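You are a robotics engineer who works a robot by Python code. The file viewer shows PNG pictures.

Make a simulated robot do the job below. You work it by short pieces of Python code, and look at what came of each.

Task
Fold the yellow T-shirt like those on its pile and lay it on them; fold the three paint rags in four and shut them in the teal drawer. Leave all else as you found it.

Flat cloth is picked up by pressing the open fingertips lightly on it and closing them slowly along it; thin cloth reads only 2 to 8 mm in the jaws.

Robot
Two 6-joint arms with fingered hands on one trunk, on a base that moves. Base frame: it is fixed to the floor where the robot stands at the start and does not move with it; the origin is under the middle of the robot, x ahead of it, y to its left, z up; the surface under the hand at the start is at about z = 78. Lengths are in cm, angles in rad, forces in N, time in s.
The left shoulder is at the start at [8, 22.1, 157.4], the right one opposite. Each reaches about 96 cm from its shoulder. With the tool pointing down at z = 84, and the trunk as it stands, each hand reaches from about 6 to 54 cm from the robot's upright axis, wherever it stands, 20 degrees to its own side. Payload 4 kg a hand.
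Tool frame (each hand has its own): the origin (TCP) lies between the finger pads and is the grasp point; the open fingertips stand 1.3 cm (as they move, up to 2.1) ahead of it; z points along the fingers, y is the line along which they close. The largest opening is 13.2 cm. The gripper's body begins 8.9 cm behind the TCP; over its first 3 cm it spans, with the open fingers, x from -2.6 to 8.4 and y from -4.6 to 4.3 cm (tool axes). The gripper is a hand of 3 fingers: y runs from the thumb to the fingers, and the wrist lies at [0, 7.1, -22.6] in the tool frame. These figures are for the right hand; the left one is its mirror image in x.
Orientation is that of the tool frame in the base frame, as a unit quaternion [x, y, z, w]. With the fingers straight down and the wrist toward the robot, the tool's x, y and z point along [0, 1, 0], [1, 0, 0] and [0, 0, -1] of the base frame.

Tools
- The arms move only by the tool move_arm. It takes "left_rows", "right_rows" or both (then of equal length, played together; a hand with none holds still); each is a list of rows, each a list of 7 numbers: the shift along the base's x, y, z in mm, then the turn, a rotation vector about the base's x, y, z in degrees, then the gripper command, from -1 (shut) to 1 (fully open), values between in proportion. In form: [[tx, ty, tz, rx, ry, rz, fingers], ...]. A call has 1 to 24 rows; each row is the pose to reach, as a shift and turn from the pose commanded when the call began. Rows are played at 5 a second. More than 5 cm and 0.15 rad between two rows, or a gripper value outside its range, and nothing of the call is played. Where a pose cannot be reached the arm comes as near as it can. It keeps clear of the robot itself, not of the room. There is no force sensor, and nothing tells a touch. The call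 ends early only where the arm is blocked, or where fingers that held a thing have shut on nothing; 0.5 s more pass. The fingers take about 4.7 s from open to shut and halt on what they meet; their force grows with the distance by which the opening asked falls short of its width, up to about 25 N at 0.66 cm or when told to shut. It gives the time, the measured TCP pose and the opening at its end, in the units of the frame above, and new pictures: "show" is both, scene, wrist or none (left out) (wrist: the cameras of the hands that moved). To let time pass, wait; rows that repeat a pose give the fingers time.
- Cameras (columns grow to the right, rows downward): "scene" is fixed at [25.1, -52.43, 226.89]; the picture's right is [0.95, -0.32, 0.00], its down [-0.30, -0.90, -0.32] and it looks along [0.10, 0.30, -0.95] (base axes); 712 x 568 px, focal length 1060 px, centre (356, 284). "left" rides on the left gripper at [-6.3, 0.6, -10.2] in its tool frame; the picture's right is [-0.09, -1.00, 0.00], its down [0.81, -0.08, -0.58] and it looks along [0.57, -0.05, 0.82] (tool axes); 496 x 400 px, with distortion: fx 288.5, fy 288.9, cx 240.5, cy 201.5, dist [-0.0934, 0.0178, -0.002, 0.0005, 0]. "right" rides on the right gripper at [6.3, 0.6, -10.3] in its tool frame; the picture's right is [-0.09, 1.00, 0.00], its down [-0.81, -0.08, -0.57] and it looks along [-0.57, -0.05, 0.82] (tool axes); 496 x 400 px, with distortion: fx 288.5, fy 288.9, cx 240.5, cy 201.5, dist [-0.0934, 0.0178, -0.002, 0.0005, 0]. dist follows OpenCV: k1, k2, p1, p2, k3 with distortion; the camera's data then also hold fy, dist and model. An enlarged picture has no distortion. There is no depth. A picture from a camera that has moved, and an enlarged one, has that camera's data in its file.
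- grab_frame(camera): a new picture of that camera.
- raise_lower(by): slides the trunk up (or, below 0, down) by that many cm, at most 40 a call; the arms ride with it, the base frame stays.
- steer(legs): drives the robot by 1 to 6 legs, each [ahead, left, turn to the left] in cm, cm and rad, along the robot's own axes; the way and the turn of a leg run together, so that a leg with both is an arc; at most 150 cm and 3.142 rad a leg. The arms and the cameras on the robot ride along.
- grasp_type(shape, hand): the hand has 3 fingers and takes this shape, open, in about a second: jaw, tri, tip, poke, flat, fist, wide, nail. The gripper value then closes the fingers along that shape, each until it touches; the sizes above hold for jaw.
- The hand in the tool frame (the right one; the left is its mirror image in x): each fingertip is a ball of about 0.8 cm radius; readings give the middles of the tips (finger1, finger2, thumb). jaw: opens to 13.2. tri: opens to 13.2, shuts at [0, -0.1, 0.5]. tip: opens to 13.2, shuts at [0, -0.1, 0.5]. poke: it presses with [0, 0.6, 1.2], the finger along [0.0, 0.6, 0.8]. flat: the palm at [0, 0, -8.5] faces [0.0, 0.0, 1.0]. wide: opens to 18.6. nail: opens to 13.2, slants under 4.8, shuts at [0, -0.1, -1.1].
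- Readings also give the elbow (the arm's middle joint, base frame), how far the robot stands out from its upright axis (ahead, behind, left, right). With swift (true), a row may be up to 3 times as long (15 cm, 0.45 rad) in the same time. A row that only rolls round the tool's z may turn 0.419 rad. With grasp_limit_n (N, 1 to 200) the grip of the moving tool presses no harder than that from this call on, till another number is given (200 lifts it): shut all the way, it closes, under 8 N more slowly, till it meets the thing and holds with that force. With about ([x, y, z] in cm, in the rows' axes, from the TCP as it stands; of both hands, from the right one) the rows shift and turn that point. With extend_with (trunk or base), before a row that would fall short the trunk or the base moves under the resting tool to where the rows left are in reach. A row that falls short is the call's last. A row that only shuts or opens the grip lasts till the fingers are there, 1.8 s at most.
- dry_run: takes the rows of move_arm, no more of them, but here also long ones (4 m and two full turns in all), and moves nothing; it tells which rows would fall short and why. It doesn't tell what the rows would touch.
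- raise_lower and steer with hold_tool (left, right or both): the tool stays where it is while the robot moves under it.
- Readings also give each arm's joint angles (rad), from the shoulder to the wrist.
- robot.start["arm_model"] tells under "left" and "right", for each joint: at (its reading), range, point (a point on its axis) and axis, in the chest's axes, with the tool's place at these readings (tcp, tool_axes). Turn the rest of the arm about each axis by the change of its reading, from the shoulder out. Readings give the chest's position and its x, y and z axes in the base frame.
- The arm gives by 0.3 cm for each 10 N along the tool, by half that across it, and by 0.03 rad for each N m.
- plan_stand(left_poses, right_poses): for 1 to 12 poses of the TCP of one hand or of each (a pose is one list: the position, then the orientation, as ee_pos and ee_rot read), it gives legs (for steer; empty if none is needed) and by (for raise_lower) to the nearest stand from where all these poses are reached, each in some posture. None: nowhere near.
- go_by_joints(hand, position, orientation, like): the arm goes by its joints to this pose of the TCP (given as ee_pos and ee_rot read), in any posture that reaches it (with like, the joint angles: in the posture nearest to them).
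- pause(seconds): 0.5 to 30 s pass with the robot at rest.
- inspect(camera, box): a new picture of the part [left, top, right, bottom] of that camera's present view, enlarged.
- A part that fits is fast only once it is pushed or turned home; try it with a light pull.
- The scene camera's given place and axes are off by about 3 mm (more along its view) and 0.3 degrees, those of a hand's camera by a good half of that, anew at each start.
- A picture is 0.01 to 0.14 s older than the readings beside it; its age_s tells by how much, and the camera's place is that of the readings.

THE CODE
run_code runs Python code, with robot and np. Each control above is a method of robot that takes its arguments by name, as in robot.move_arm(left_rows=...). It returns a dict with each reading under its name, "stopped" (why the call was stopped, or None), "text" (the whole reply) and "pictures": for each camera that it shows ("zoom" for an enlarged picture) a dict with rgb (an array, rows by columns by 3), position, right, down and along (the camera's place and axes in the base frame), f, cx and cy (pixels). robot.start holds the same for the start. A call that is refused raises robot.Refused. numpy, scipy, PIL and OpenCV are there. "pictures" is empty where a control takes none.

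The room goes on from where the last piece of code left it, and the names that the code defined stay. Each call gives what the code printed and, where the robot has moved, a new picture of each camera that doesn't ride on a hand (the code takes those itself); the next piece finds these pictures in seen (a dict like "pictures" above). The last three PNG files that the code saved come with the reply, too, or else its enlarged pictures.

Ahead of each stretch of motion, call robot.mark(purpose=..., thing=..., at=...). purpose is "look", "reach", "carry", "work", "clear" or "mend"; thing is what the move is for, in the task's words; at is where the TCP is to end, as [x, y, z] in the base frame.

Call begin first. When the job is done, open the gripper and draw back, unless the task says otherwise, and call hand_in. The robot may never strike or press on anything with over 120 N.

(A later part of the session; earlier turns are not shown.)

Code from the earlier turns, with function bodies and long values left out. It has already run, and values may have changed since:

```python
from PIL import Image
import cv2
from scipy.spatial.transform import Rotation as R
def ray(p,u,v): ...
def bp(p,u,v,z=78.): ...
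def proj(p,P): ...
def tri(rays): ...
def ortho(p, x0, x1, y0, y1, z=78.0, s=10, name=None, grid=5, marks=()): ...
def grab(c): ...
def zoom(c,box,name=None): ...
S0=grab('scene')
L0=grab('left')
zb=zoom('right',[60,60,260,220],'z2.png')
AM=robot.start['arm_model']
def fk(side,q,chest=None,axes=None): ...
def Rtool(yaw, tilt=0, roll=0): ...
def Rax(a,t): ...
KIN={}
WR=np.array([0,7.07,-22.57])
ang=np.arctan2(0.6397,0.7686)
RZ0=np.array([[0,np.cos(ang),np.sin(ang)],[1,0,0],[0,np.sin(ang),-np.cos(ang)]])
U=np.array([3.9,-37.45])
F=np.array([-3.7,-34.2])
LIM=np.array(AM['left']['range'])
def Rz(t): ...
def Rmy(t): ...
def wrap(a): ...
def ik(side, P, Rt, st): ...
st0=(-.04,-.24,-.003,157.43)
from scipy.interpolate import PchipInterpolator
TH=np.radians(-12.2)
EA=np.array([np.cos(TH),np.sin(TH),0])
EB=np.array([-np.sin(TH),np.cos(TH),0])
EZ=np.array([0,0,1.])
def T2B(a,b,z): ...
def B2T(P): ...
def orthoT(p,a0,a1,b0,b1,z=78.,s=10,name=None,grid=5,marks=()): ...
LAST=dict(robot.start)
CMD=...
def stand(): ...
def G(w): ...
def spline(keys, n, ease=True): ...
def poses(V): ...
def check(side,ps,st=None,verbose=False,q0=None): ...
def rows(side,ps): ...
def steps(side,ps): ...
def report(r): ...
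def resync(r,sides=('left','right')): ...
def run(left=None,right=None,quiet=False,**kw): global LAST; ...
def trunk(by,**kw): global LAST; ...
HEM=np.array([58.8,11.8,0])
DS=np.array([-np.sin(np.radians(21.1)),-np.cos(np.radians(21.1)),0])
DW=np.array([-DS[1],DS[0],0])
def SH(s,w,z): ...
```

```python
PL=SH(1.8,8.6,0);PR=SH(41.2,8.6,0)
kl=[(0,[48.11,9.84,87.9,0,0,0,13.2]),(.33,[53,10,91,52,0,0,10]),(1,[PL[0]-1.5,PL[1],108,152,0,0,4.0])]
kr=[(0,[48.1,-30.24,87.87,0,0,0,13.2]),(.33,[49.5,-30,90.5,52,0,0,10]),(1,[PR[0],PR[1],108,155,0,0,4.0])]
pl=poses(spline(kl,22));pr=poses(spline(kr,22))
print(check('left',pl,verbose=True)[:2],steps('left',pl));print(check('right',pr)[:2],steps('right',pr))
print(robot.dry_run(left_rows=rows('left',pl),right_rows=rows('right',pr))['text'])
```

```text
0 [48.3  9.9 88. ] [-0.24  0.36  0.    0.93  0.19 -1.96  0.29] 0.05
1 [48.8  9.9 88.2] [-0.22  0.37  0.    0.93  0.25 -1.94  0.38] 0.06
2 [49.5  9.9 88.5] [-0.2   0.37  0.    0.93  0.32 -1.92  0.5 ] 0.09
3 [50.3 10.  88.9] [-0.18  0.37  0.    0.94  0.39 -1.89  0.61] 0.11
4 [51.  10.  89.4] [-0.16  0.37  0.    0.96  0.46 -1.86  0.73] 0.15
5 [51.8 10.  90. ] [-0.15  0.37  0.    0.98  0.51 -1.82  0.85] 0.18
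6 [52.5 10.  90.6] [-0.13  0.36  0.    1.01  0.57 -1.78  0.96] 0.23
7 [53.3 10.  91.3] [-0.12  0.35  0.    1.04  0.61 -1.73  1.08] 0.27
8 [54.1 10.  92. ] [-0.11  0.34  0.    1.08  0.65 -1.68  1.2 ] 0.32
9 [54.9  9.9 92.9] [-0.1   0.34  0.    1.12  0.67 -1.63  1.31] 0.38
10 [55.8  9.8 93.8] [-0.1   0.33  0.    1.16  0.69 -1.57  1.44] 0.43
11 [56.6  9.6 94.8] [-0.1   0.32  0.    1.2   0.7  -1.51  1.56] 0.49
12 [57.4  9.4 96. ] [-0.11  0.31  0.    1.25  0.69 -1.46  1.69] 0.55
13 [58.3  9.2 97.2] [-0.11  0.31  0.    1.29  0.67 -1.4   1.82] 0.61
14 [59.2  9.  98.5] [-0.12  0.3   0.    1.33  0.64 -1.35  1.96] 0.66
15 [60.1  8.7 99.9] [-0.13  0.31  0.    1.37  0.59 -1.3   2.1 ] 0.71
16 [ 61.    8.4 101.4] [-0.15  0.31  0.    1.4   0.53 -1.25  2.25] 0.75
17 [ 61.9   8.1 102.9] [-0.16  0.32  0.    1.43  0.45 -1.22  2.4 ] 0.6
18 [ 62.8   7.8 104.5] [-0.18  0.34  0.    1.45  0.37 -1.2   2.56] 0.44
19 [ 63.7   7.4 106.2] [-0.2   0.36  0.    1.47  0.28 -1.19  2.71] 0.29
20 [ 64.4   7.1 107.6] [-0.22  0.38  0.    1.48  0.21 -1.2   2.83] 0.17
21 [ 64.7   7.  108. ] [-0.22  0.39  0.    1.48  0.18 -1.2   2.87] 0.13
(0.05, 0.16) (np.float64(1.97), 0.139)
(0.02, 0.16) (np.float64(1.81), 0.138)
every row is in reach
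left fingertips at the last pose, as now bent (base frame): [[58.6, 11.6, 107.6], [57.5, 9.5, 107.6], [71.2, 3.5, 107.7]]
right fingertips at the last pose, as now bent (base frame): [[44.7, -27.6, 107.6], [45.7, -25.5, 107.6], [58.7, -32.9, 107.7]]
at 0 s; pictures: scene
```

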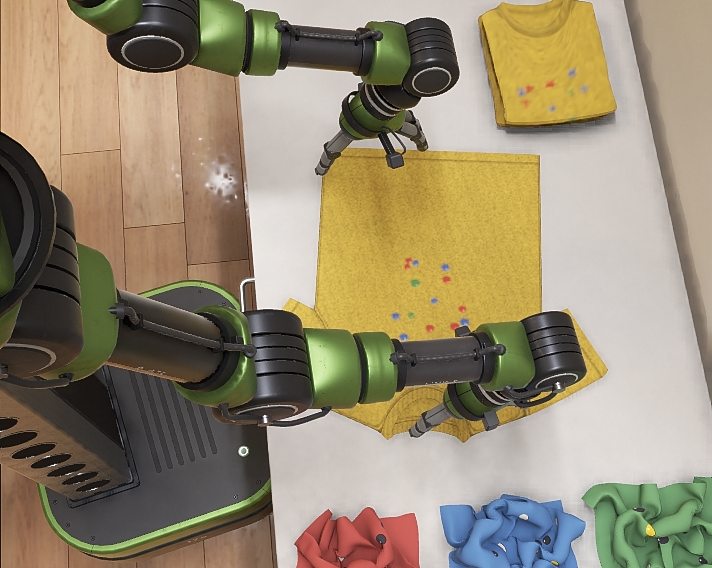

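```python
robot.mark(purpose='reach',thing='yellow T-shirt',at=[float(PL[0]),float(PL[1]),79.5])
kl[-1][1][2]=106;kr[-1][1][2]=106
r=run(poses(spline(kl,22)),poses(spline(kr,22)))
L1=grab('left');R1=grab('right')
def big(p,name,k=2):Image.fromarray(p['rgb']).resize((p['rgb'].shape[1]*k,p['rgb'].shape[0]*k),Image.LANCZOS).save(name)
big(L1,'l.png');big(R1,'r.png')
```

```text
t 5.8 stopped None stand (-0.04, -0.24, -0.003, 157.43)
  left [ 64.56   7.05 106.04] T [ 61.6  20.5 106. ] err [-0.12  0.03  0.04] [-0.1  0.2 -0.2] w 4.07 [[-1.21, 2.83, 0.52], [1.11, 2.75, 0.56], [0.02, -2.94, 0.41]] q [-0.227, 0.377, 0.0, 1.443, 0.188, -1.147, 2.859]
  right [ 51.91 -29.71 106.06] T [ 57.  -18.1 106.1] err [-0.08  0.02  0.06] [ 0.   0.2 -0.1] w 3.96 [[1.21, 2.77, 0.52], [-1.23, 2.87, 0.52], [0.04, -2.87, 0.35]] q [0.124, 0.012, 0.0, 1.927, -0.208, -1.271, -2.834]
at 6 s; pictures: scene, l.png, r.png
```

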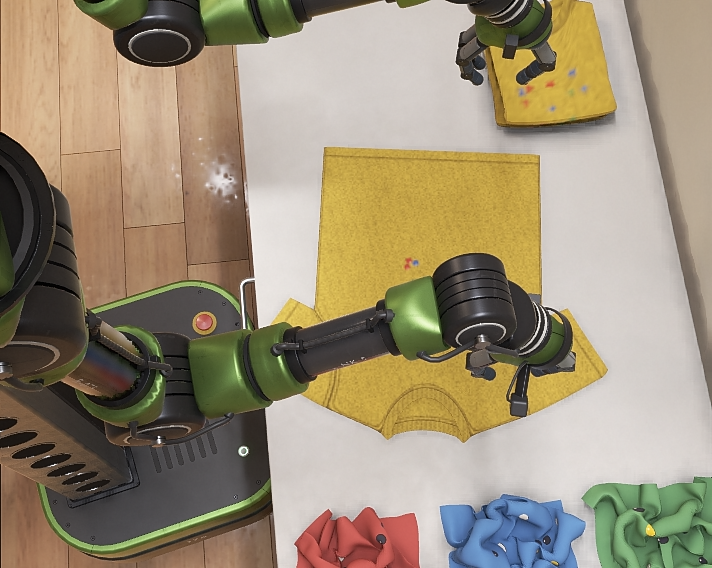

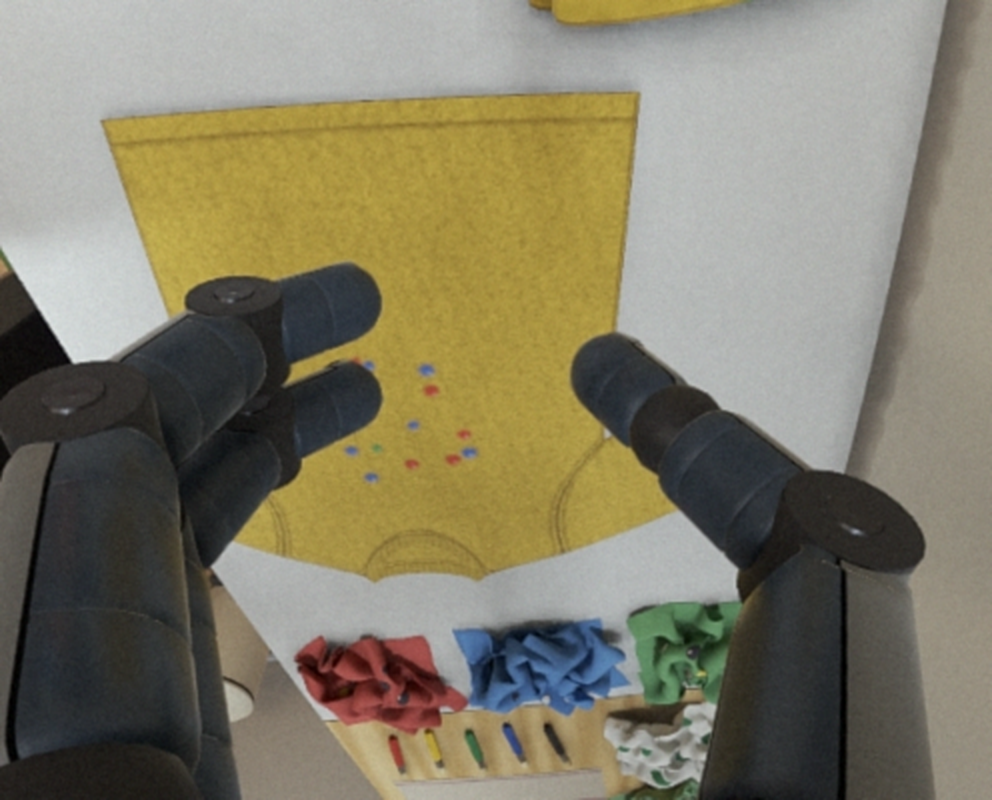

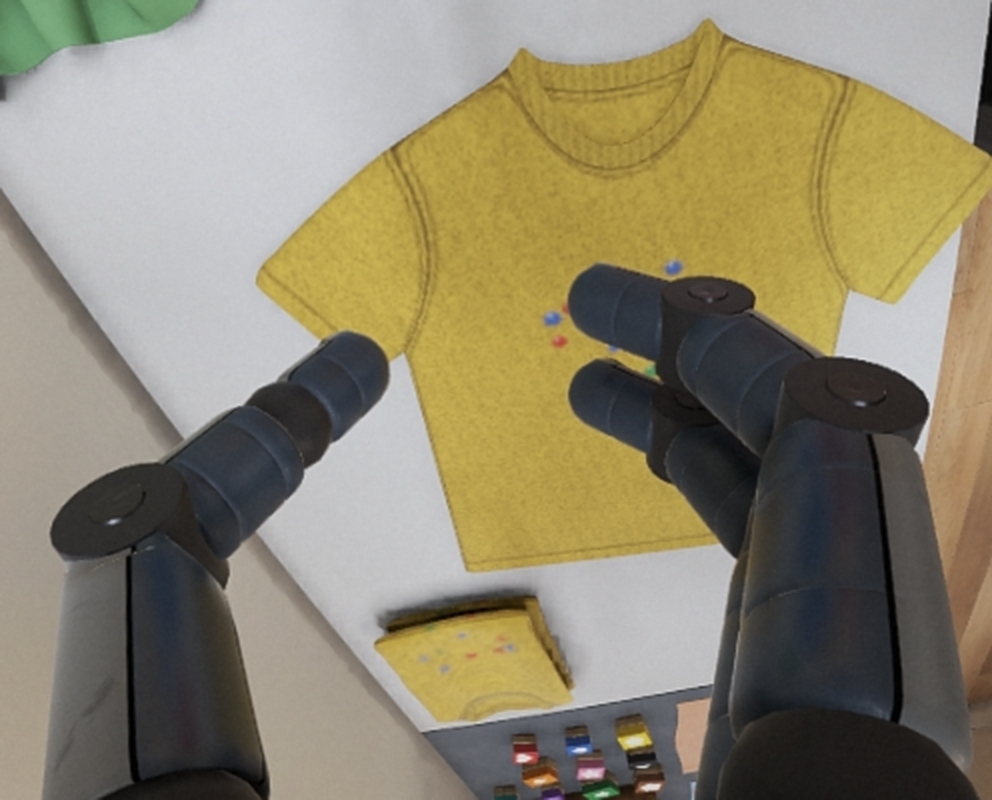

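```python
S1=seen['scene']
zl=zoom('left',[140,160,264,260]);zr=zoom('right',[250,110,374,210])
def blobs(p,col):
    im=p['rgb'].astype(float);r_,g_,b_=im[...,0],im[...,1],im[...,2]
    m={'red':(r_-g_>70),'blue':(b_-r_>15)&(b_>100)}[col]
    n,lab,st,c=cv2.connectedComponentsWithStats(m.astype(np.uint8))
    return [c[i] for i in range(1,n) if 25<st[i,4]<1500]
pairs=[]
for col in('red','blue'):
    A=[(bp(zl,*c),c) for c in blobs(zl,col)];B=[(bp(zr,*c),c) for c in blobs(zr,col)]
    for Pa,ca in A:
        for Pb,cb in B:
            if np.linalg.norm(Pa-Pb)<1.2:
                X,e=tri([ray(zl,*ca),ray(zr,*cb)]);print(col,X.round(2),np.round(e,2))
print('collar far',tri([ray(R1,523/2-.25,48/2-.25),ray(zb,431,215),ray(L1,481/2-.25,581/2-.25)]))
print('collar near',tri([ray(R1,709/2-.25,18/2-.25),ray(zb,77,122),ray(L1,375/2-.25,583/2-.25)]))
print('hem near',tri([ray(L0,579/2-.25,411/2-.25),ray(L1,102/2-.25,121/2-.25)]))
print('hem far',tri([ray(R1,468/2-.25,572/2-.25),ray(L1,640/2-.25,92/2-.25)]))
zp=zoom('right',[175,285,299,385],'z1.png')
ortho(R1,20,95,-42,40,s=12,name='o2.png',marks=[PL,PR]);ortho(L1,20,95,-42,40,s=12,name='o1.png',marks=[PL,PR])
```

```text
red [ 54.11 -14.09  78.46] [0.07 0.07]
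red [ 52.37 -16.26  78.53] [0.29 0.29]
blue [ 50.79 -11.57  78.57] [0.15 0.15]
blue [ 53.74 -16.1   78.48] [0.07 0.07]
blue [ 44.63 -15.37  78.48] [0.11 0.11]
collar far (array([ 47.51547687, -32.58683437,  78.38741589]), [0.1035676666423329, 0.20589347584834966, 0.21597567680311475])
collar near (array([ 37.46103281, -28.7257544 ,  78.41423955]), [0.11683462343373006, 0.1265849031380483, 0.15077491178396452])
hem near (array([43.30449876, 17.28157655, 78.64204788]), [0.04751045736180584, 0.04751045736181095])
hem far (array([74.10280165,  5.43231845, 78.19421811]), [0.052904815723754176, 0.052904815723739])
at 6 s; pictures: z1.png, o2.png, o1.png
```

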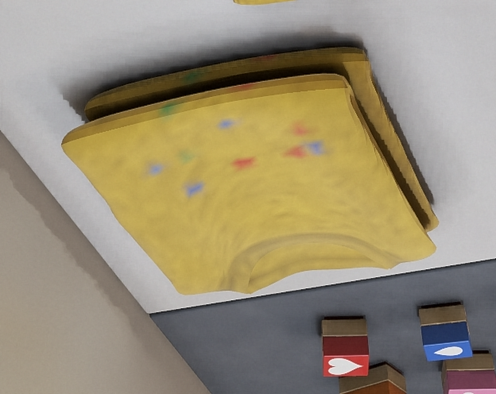

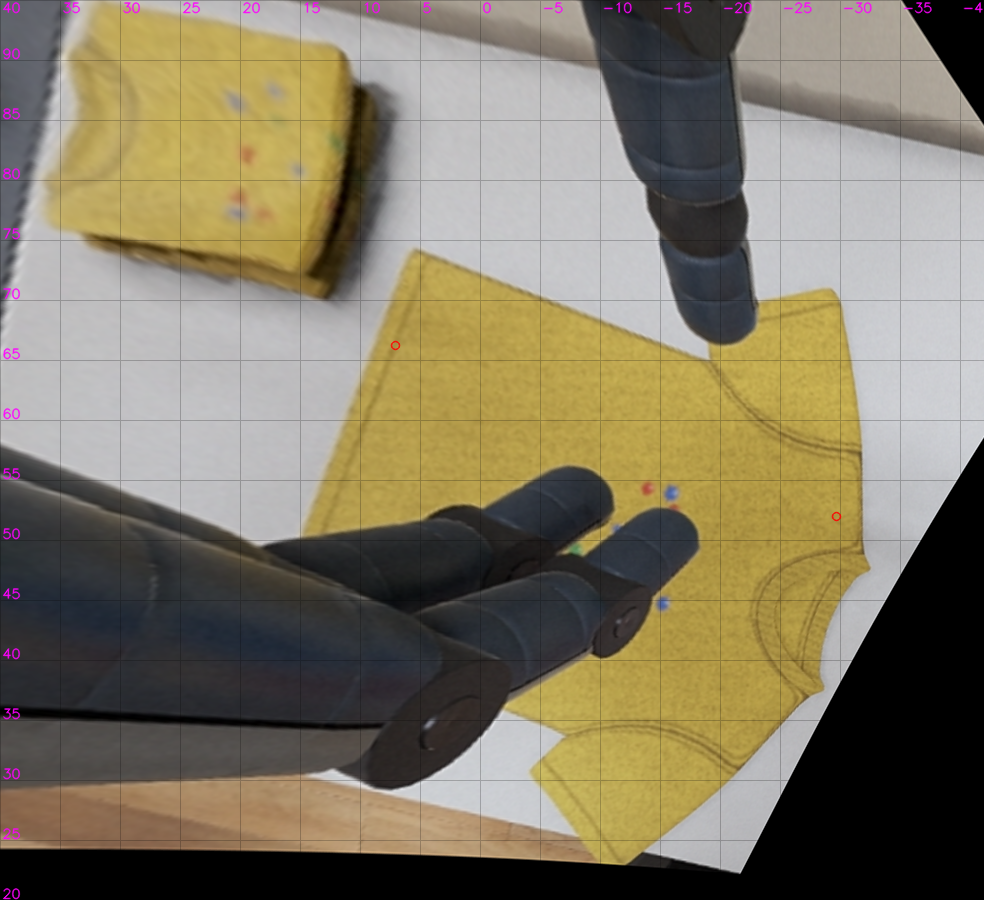

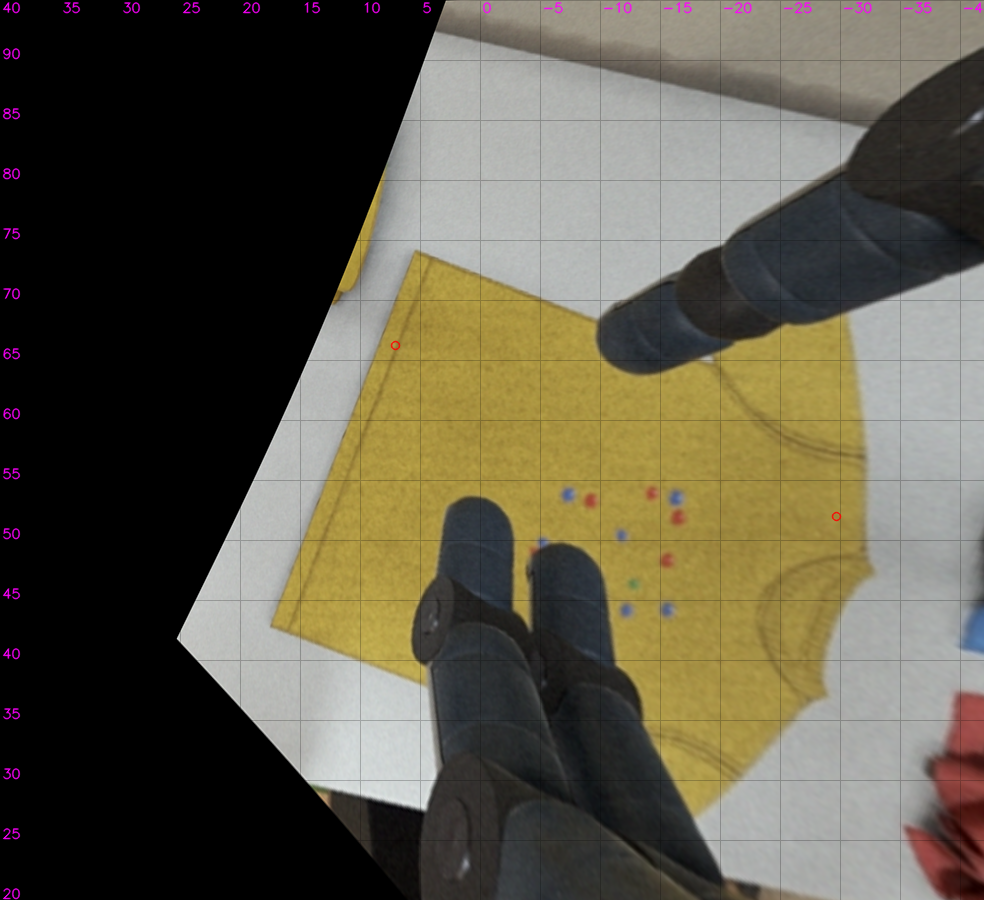

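```python
HEM=np.array([58.7,11.37,0]);PL=SH(1.8,8.6,0);PR=SH(41.3,8.6,0)
trunk(-19)
L2=grab('left');R2=grab('right')
KEY={'left':[*CMD['left']['P'],152,0,0,4.0],'right':[*CMD['right']['P'],155,0,0,4.0]}
def cur(s):return [*CMD[s]['P'],*KEY[s][3:]]
def plan(side,ways,n,ease=True):
    V=spline([(0,cur(side))]+ways,n,ease);return V
def go(left=None,right=None,n=10,ease=True,dry=False,**kw):
    a={};Vs={}
    for s,w in(('left',left),('right',right)):
        if w is None:continue
        Vs[s]=w if isinstance(w,np.ndarray) else plan(s,w,n,ease);a[s]=poses(Vs[s])
        c=check(s,a[s]);stp=steps(s,a[s]);print(s,'margin,jump',c[:2],'step',stp)
        if not dry and not kw.get('force'):assert c[0]>-.005 and c[1]<.6,'kinematics'
    kw.pop('force',None)
    if dry:return Vs
    r=run(**a,**kw)
    for s in Vs:KEY[s]=list(Vs[s][-1])
    return r
r=go([(.7,[*PL[:2],81,153,0,0,4]),(1,[*PL[:2],79.65,153,0,0,4])],[(.7,[*PR[:2],81,157,0,0,4]),(1,[*PR[:2],79.65,157,0,0,4])],n=7)
L3=grab('left');R3=grab('right');big(L3,'l.png');big(R3,'r.png')
```

```text
t 8.4 stopped None stand (-0.04, -0.24, -0.003, 138.4)
  left [64.57  7.07 87.13] T [61.6 20.6 87.1] err [-0.11  0.05  0.13] [-0.1  0.2 -0.2] w 4.07 [[-1.21, 2.83, 0.52], [1.11, 2.75, 0.56], [0.02, -2.94, 0.41]] q [-0.227, 0.377, 0.0, 1.447, 0.188, -1.15, 2.859]
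  right [ 51.91 -29.68  87.17] T [ 57.  -18.   87.2] err [-0.08  0.05  0.17] [ 0.   0.2 -0.1] w 3.96 [[1.21, 2.77, 0.52], [-1.23, 2.87, 0.52], [0.04, -2.87, 0.35]] q [0.122, 0.014, 0.0, 1.93, -0.209, -1.276, -2.834]
left margin,jump (0.14, 0.07) step (np.float64(1.76), 0.006)
right margin,jump (0.15, 0.05) step (np.float64(1.71), 0.012)
t 10.2 stopped None stand (-0.04, -0.24, -0.003, 138.41)
  left [65.93  6.66 79.72] T [63.  20.4 79.7] err [-0.15  0.07  0.07] [-0.   0.3  0.1] w 4.07 [[-1.21, 2.83, 0.52], [1.11, 2.75, 0.56], [0.02, -2.94, 0.41]] q [-0.232, 0.415, 0.0, 1.171, 0.195, -0.915, 2.84]
  right [ 51.75 -30.2   79.75] T [ 57.  -18.6  79.8] err [-0.11  0.06  0.1 ] [ 0.  0. -0.] w 3.96 [[1.21, 2.77, 0.52], [-1.23, 2.87, 0.52], [0.04, -2.87, 0.35]] q [0.143, -0.021, 0.0, 1.749, -0.19, -1.051, -2.845]
at 10 s; pictures: scene, l.png, r.png
```

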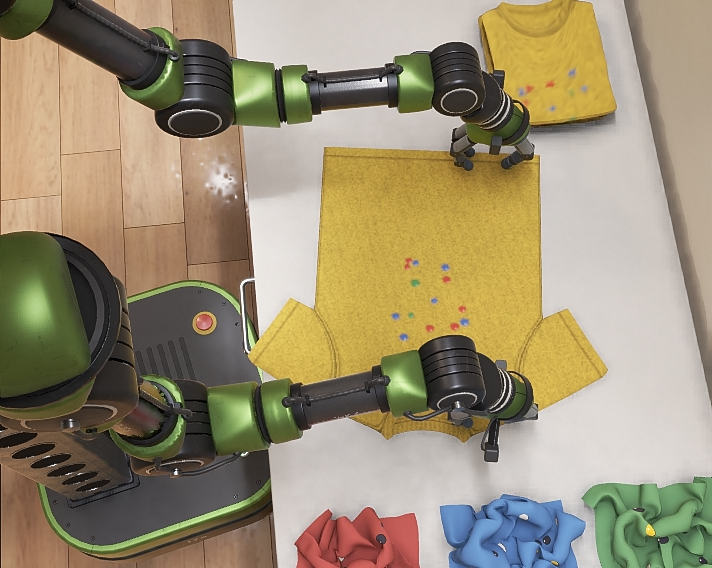

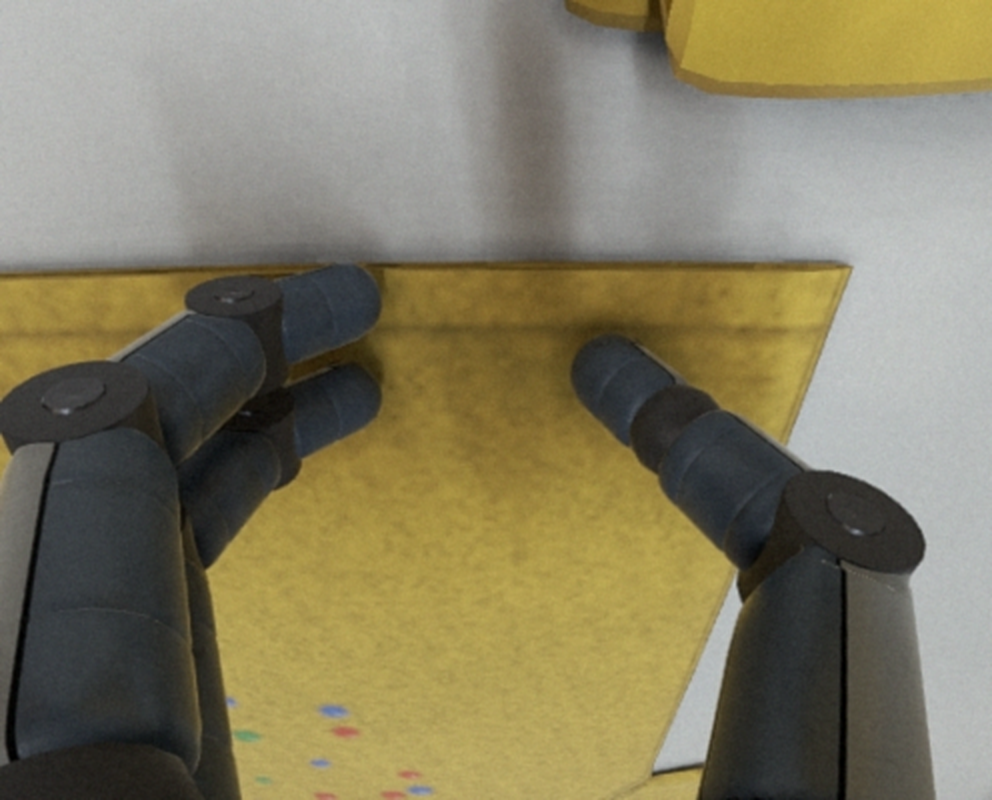

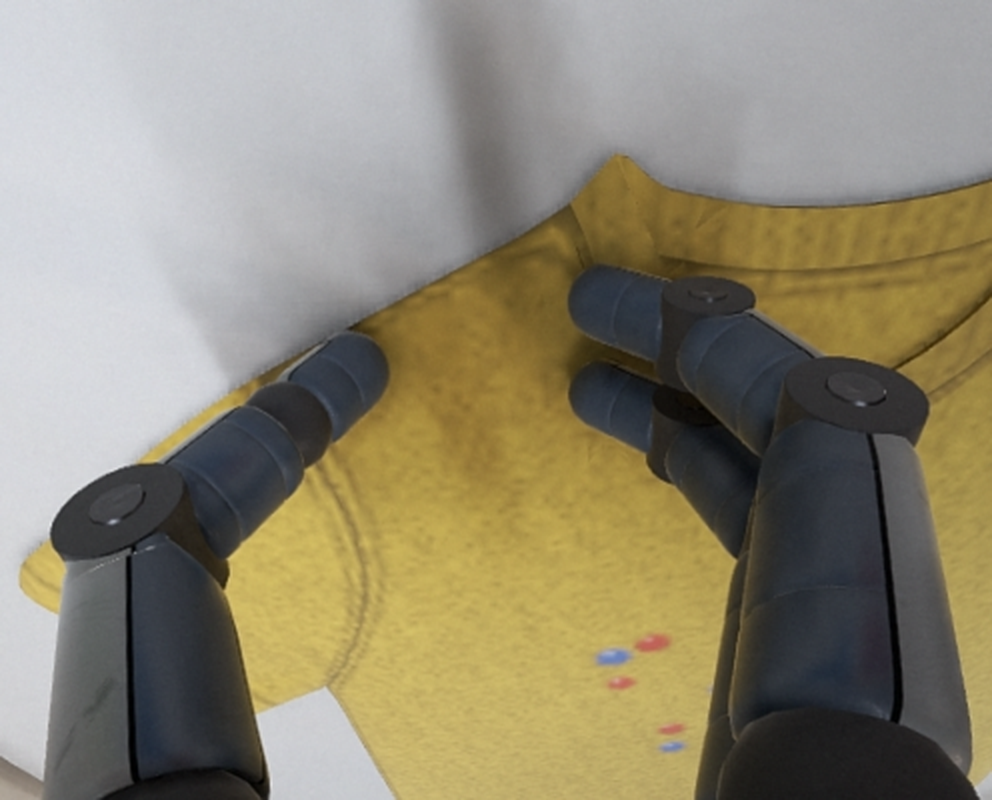

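```python
robot.mark(purpose='work',thing='yellow T-shirt',at=[float(PL[0]),float(PL[1]),79.2])
r=go([(1,[*PL[:2],79.2,153,0,0,4])],[(1,[*PR[:2],79.2,157,0,0,4])],n=2)
L3=grab('left');R3=grab('right');big(L3,'l.png');big(R3,'r.png')
```

```text
left margin,jump (0.17, 0.02) step (np.float64(0.23), 0)
right margin,jump (0.16, 0.02) step (np.float64(0.23), 0)
t 11.1 stopped None stand (-0.04, -0.24, -0.003, 138.43)
  left [65.97  6.65 79.61] T [63.1 20.4 79.6] err [-0.11  0.06  0.41] [-0.1  0.1  0.1] w 3.98 [[-1.21, 2.83, 0.52], [1.11, 2.75, 0.56], [0.02, -2.94, 0.41]] q [-0.232, 0.421, 0.0, 1.159, 0.195, -0.904, 2.838]
  right [ 51.71 -30.18  79.52] T [ 56.9 -18.6  79.5] err [-0.15  0.08  0.32] [ 0.1  0.1 -0.1] w 3.96 [[1.24, 2.76, 0.47], [-1.2, 2.73, 0.51], [0.04, -2.87, 0.35]] q [0.143, -0.019, 0.0, 1.737, -0.192, -1.045, -2.843]
at 11 s; pictures: scene, l.png, r.png
```

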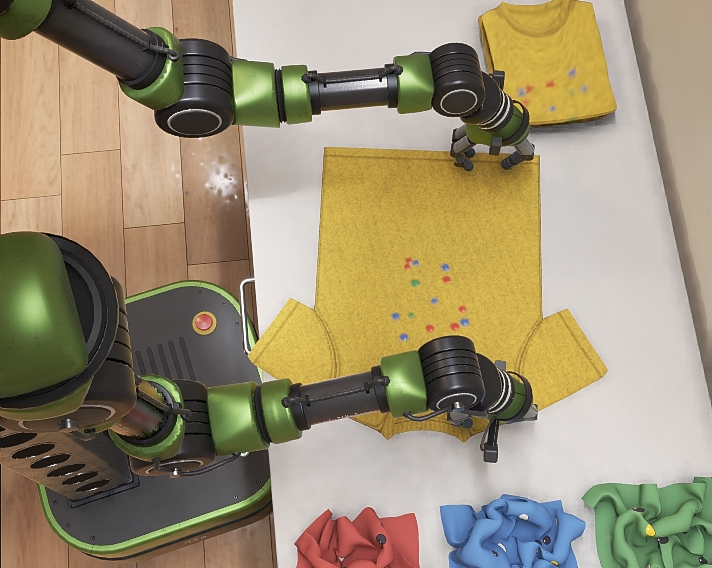

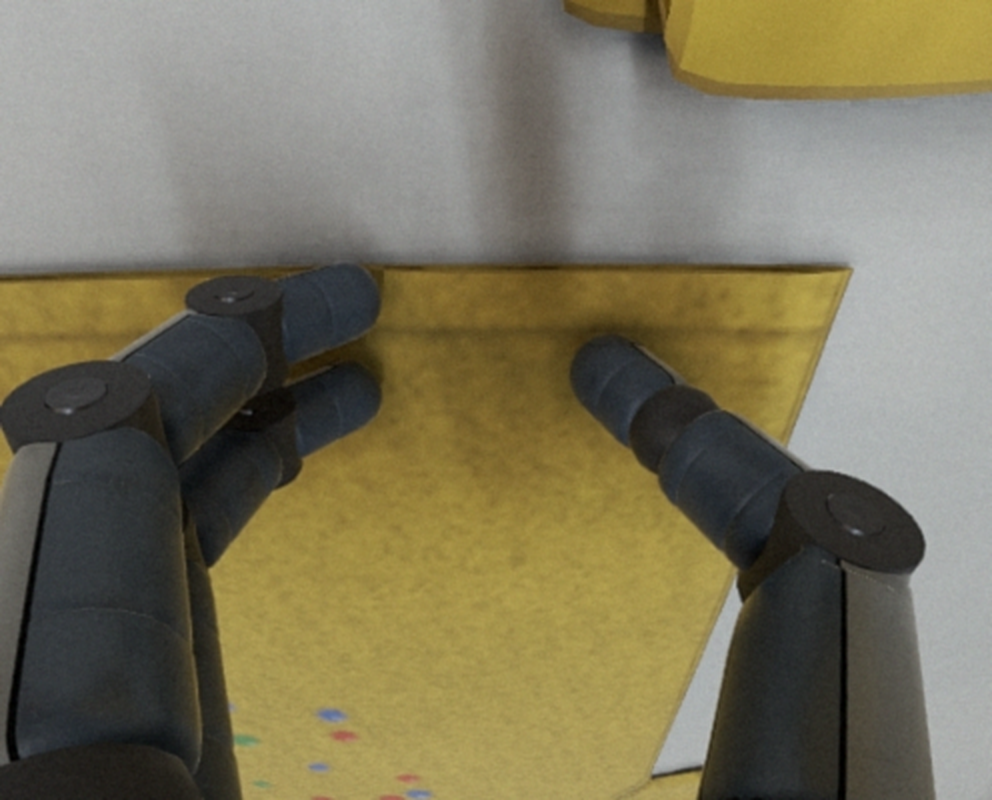

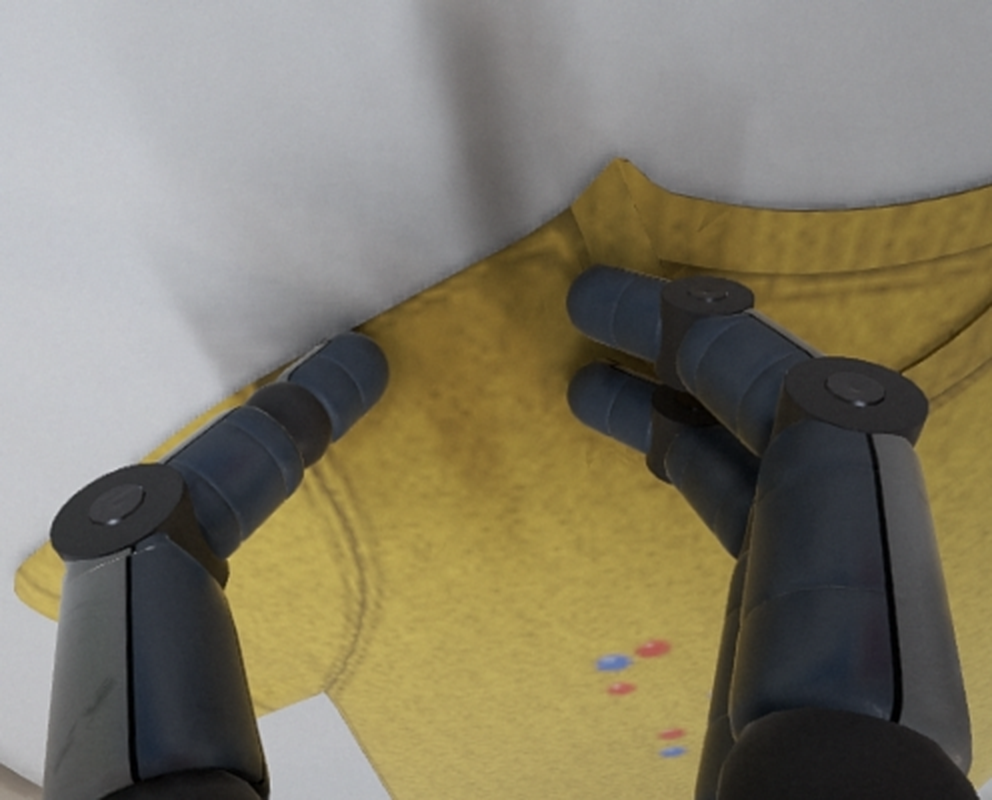

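```python
def closing(side,z=None,tilt=None,w0=None,step=.4):
    k=cur(side);w0=k[6];out=[]
    n=int(np.floor(w0/step+1e-6))
    for i in range(1,n+1):
        v=list(k);v[6]=w0*(1-i/n)
        if z is not None:v[2]=z
        if tilt is not None:v[4]=tilt
        out.append(v)
    out.append(out[-1])
    return np.array(out)
r=go(closing('left',79.3,1.2),closing('right',79.22,1.2))
L3=grab('left');R3=grab('right');big(L3,'l.png');big(R3,'r.png')
```

```text
left margin,jump (0.17, 0.03) step (np.float64(0.1), 0.021)
right margin,jump (0.16, 0.02) step (np.float64(0.02), 0.021)
t 14.3 stopped None stand (-0.04, -0.24, -0.003, 138.41)
  left [65.94  6.66 79.39] T [63.  20.4 79.4] err [-0.14  0.07  0.09] [ 0.3 -0.   0.1] w 0.99 [[-1.12, 0.68, 0.33], [1.15, 0.74, 0.27], [0.02, -0.64, 0.02]] q [-0.236, 0.429, 0.0, 1.143, 0.18, -0.916, 2.845]
  right [ 51.74 -30.18  79.37] T [ 56.9 -18.6  79.4] err [-0.12  0.08  0.15] [-0.1  0.1 -0. ] w 1.01 [[1.19, 0.86, 0.21], [-1.17, 0.85, 0.27], [-0.1, -0.6, -0.03]] q [0.145, -0.007, 0.0, 1.726, -0.183, -1.066, -2.85]
at 14 s; pictures: scene, l.png, r.png
```

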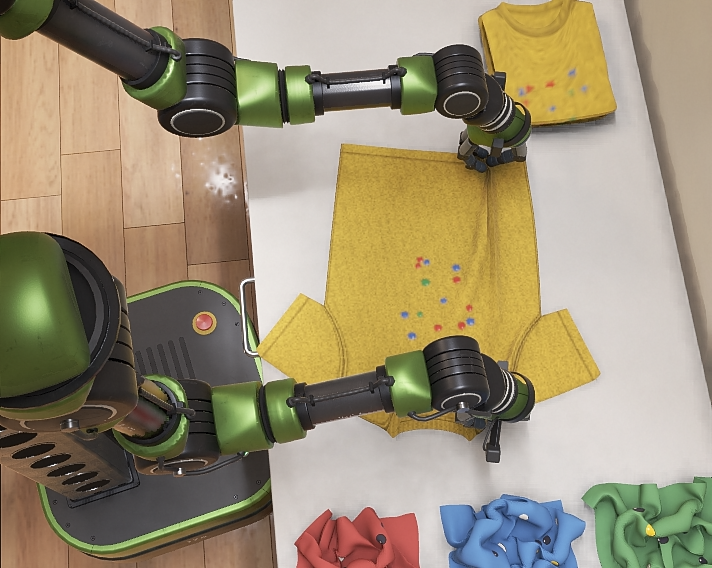

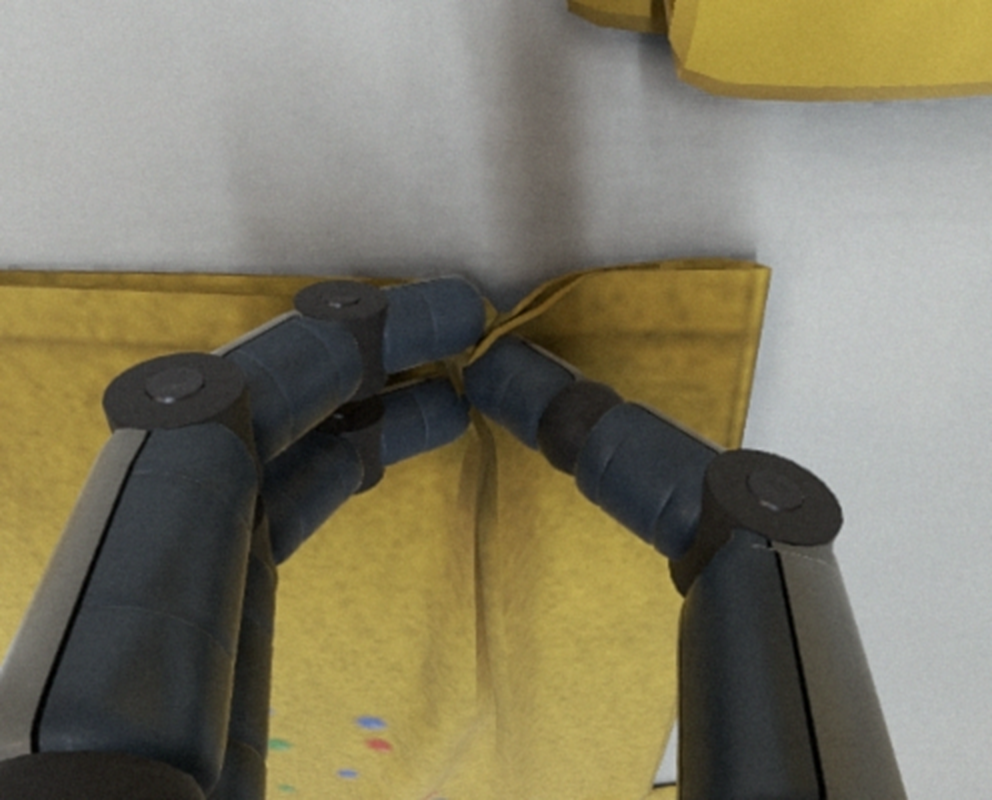

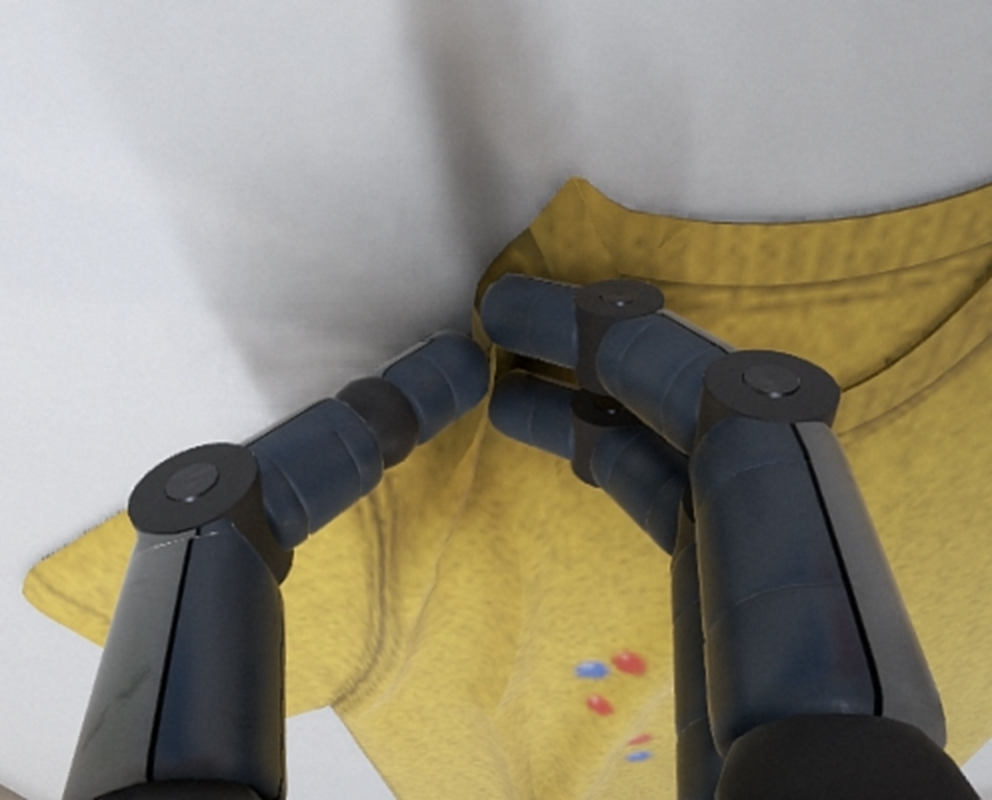

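```python
robot.mark(purpose='work',thing='yellow T-shirt',at=[float(x) for x in SH(1.8,18,114)])
r=go([(1,[*SH(1.8,10,91),152,0,0,0])],[(1,[*SH(41.4,10,91),156,0,0,0])],n=7)
L3=grab('left');R3=grab('right');big(L3,'l.png');big(R3,'r.png')
```

```text
left margin,jump (0.12, 0.06) step (np.float64(2.24), 0.005)
right margin,jump (0.11, 0.06) step (np.float64(2.26), 0.005)
t 16.3 stopped None stand (-0.04, -0.24, -0.003, 138.41)
  left [67.26  6.12 91.09] T [64.4 20.2 91.1] err [-0.12  0.03  0.09] [-0.   0.3  0.1] w 0.97 [[-1.12, 0.68, 0.33], [1.15, 0.74, 0.27], [0.02, -0.64, 0.02]] q [-0.234, 0.476, 0.0, 1.408, 0.173, -1.21, 2.885]
  right [ 53.   -30.82  91.08] T [ 58.3 -18.9  91.1] err [-0.13  0.03  0.08] [0.2 0.3 0. ] w 0.33 [[1.26, 0.23, 0.2], [-1.16, 0.76, 0.42], [0.02, -0.13, 0.01]] q [0.152, 0.079, 0.0, 1.974, -0.171, -1.377, -2.901]
at 16 s; pictures: scene, l.png, r.png
```

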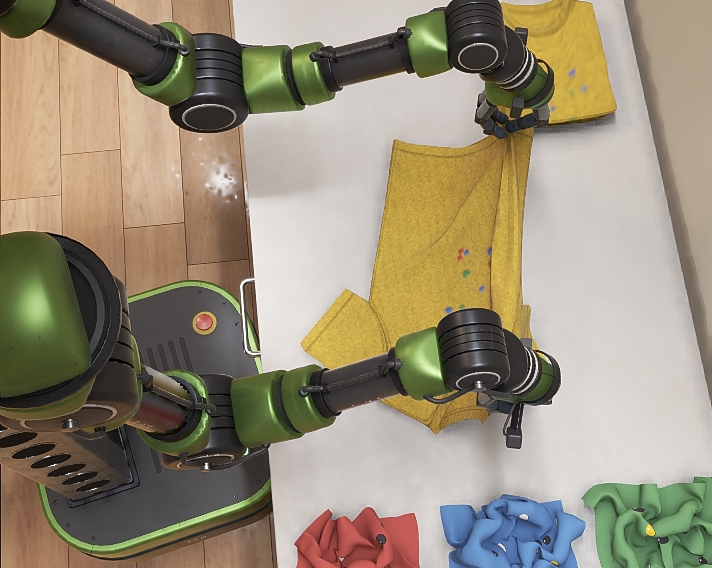

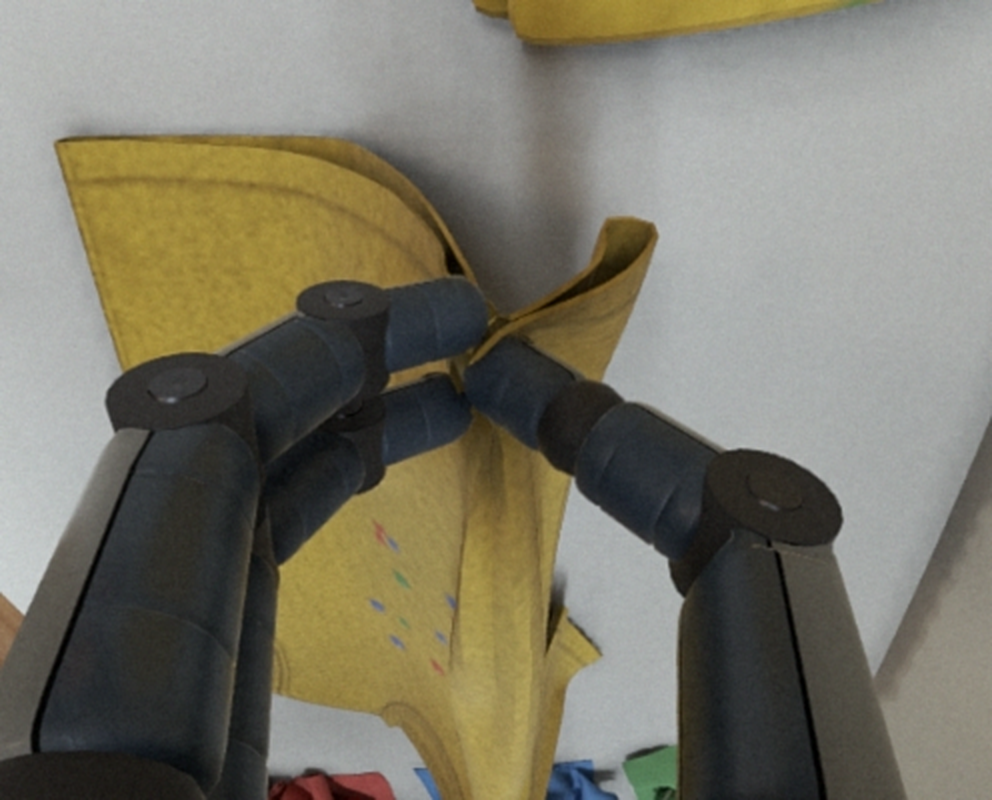

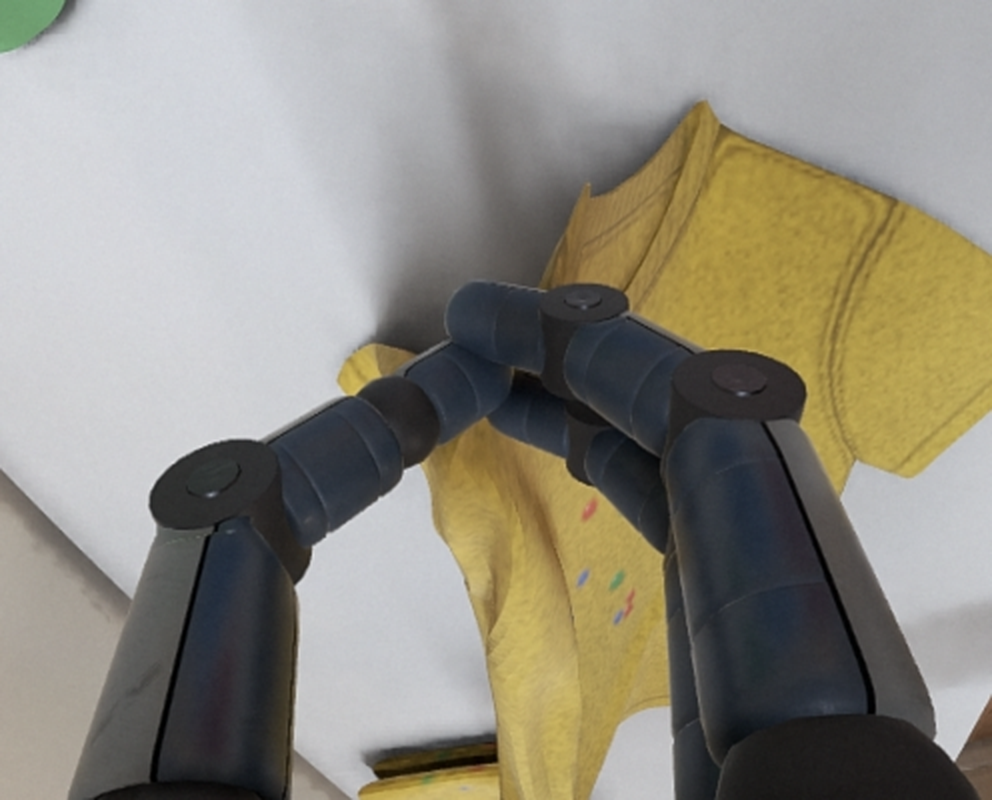

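```python
z=zoom('right',[170,120,320,240],'z1.png');z=zoom('scene',[440,330,590,450],'z2.png');z=zoom('left',[170,290,310,400],'z3.png')
```

```text
at 17 s; pictures: z1.png, z2.png, z3.png
```

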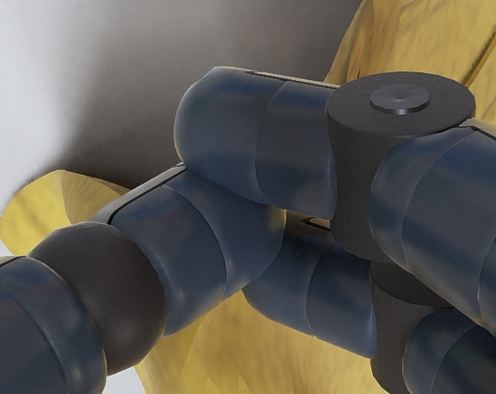

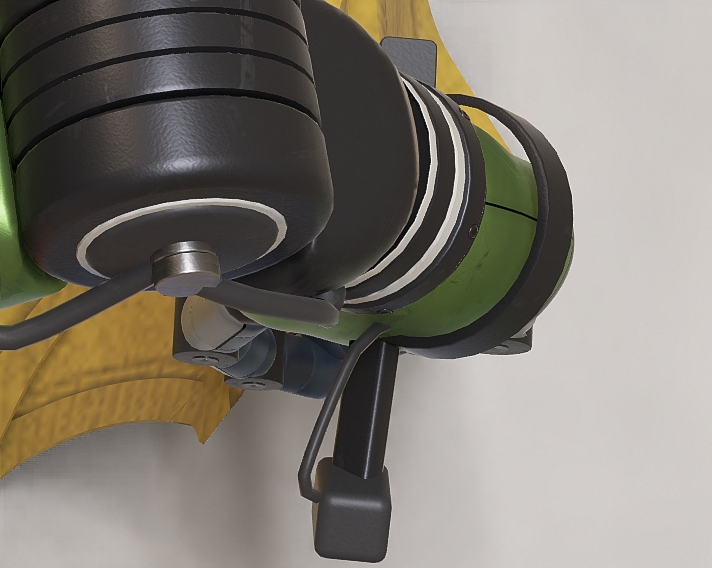

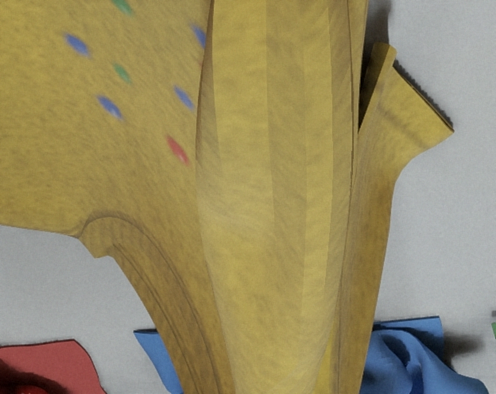

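```python
za_=zoom('right',[200,150,290,222]);r=robot.pause(seconds=1.5);LAST=r;report(r)
zb_=zoom('right',[200,150,290,222])
Image.fromarray(np.hstack([za_['rgb'],zb_['rgb']])).save('z1.png')
R4=grab('right');big(R4,'r.png')
fl=cv2.calcOpticalFlowFarneback(cv2.cvtColor(R3['rgb'],cv2.COLOR_RGB2GRAY),cv2.cvtColor(R4['rgb'],cv2.COLOR_RGB2GRAY),None,.5,3,21,3,5,1.2,0)
for u,v in[(294,255),(308,290),(250,240),(300,110),(350,60)]:print(fl[v,u])
```

```text
t 18.5 stopped None stand (-0.04, -0.24, -0.003, 138.41)
  left [67.26  6.12 91.06] T [64.4 20.2 91.1] err [-0.12  0.03  0.06] [0.1 0.3 0.1] w 0.97 [[-1.12, 0.68, 0.33], [1.15, 0.74, 0.27], [0.02, -0.64, 0.02]] q [-0.234, 0.478, 0.0, 1.407, 0.173, -1.21, 2.885]
  right [ 53.01 -30.82  91.07] T [ 58.3 -18.9  91.1] err [-0.12  0.03  0.07] [0.2 0.3 0. ] w 0.33 [[1.26, 0.23, 0.2], [-1.16, 0.76, 0.42], [0.02, -0.13, 0.01]] q [0.152, 0.079, 0.0, 1.974, -0.171, -1.377, -2.901]
[0.00589362 0.00313518]
[ 0.08040764 -0.07638276]
[ 0.18917862 -0.14518811]
[-0.13743061  0.16340978]
[ 0.1236439  -0.08015585]
at 18 s; pictures: scene, z1.png, r.png
```

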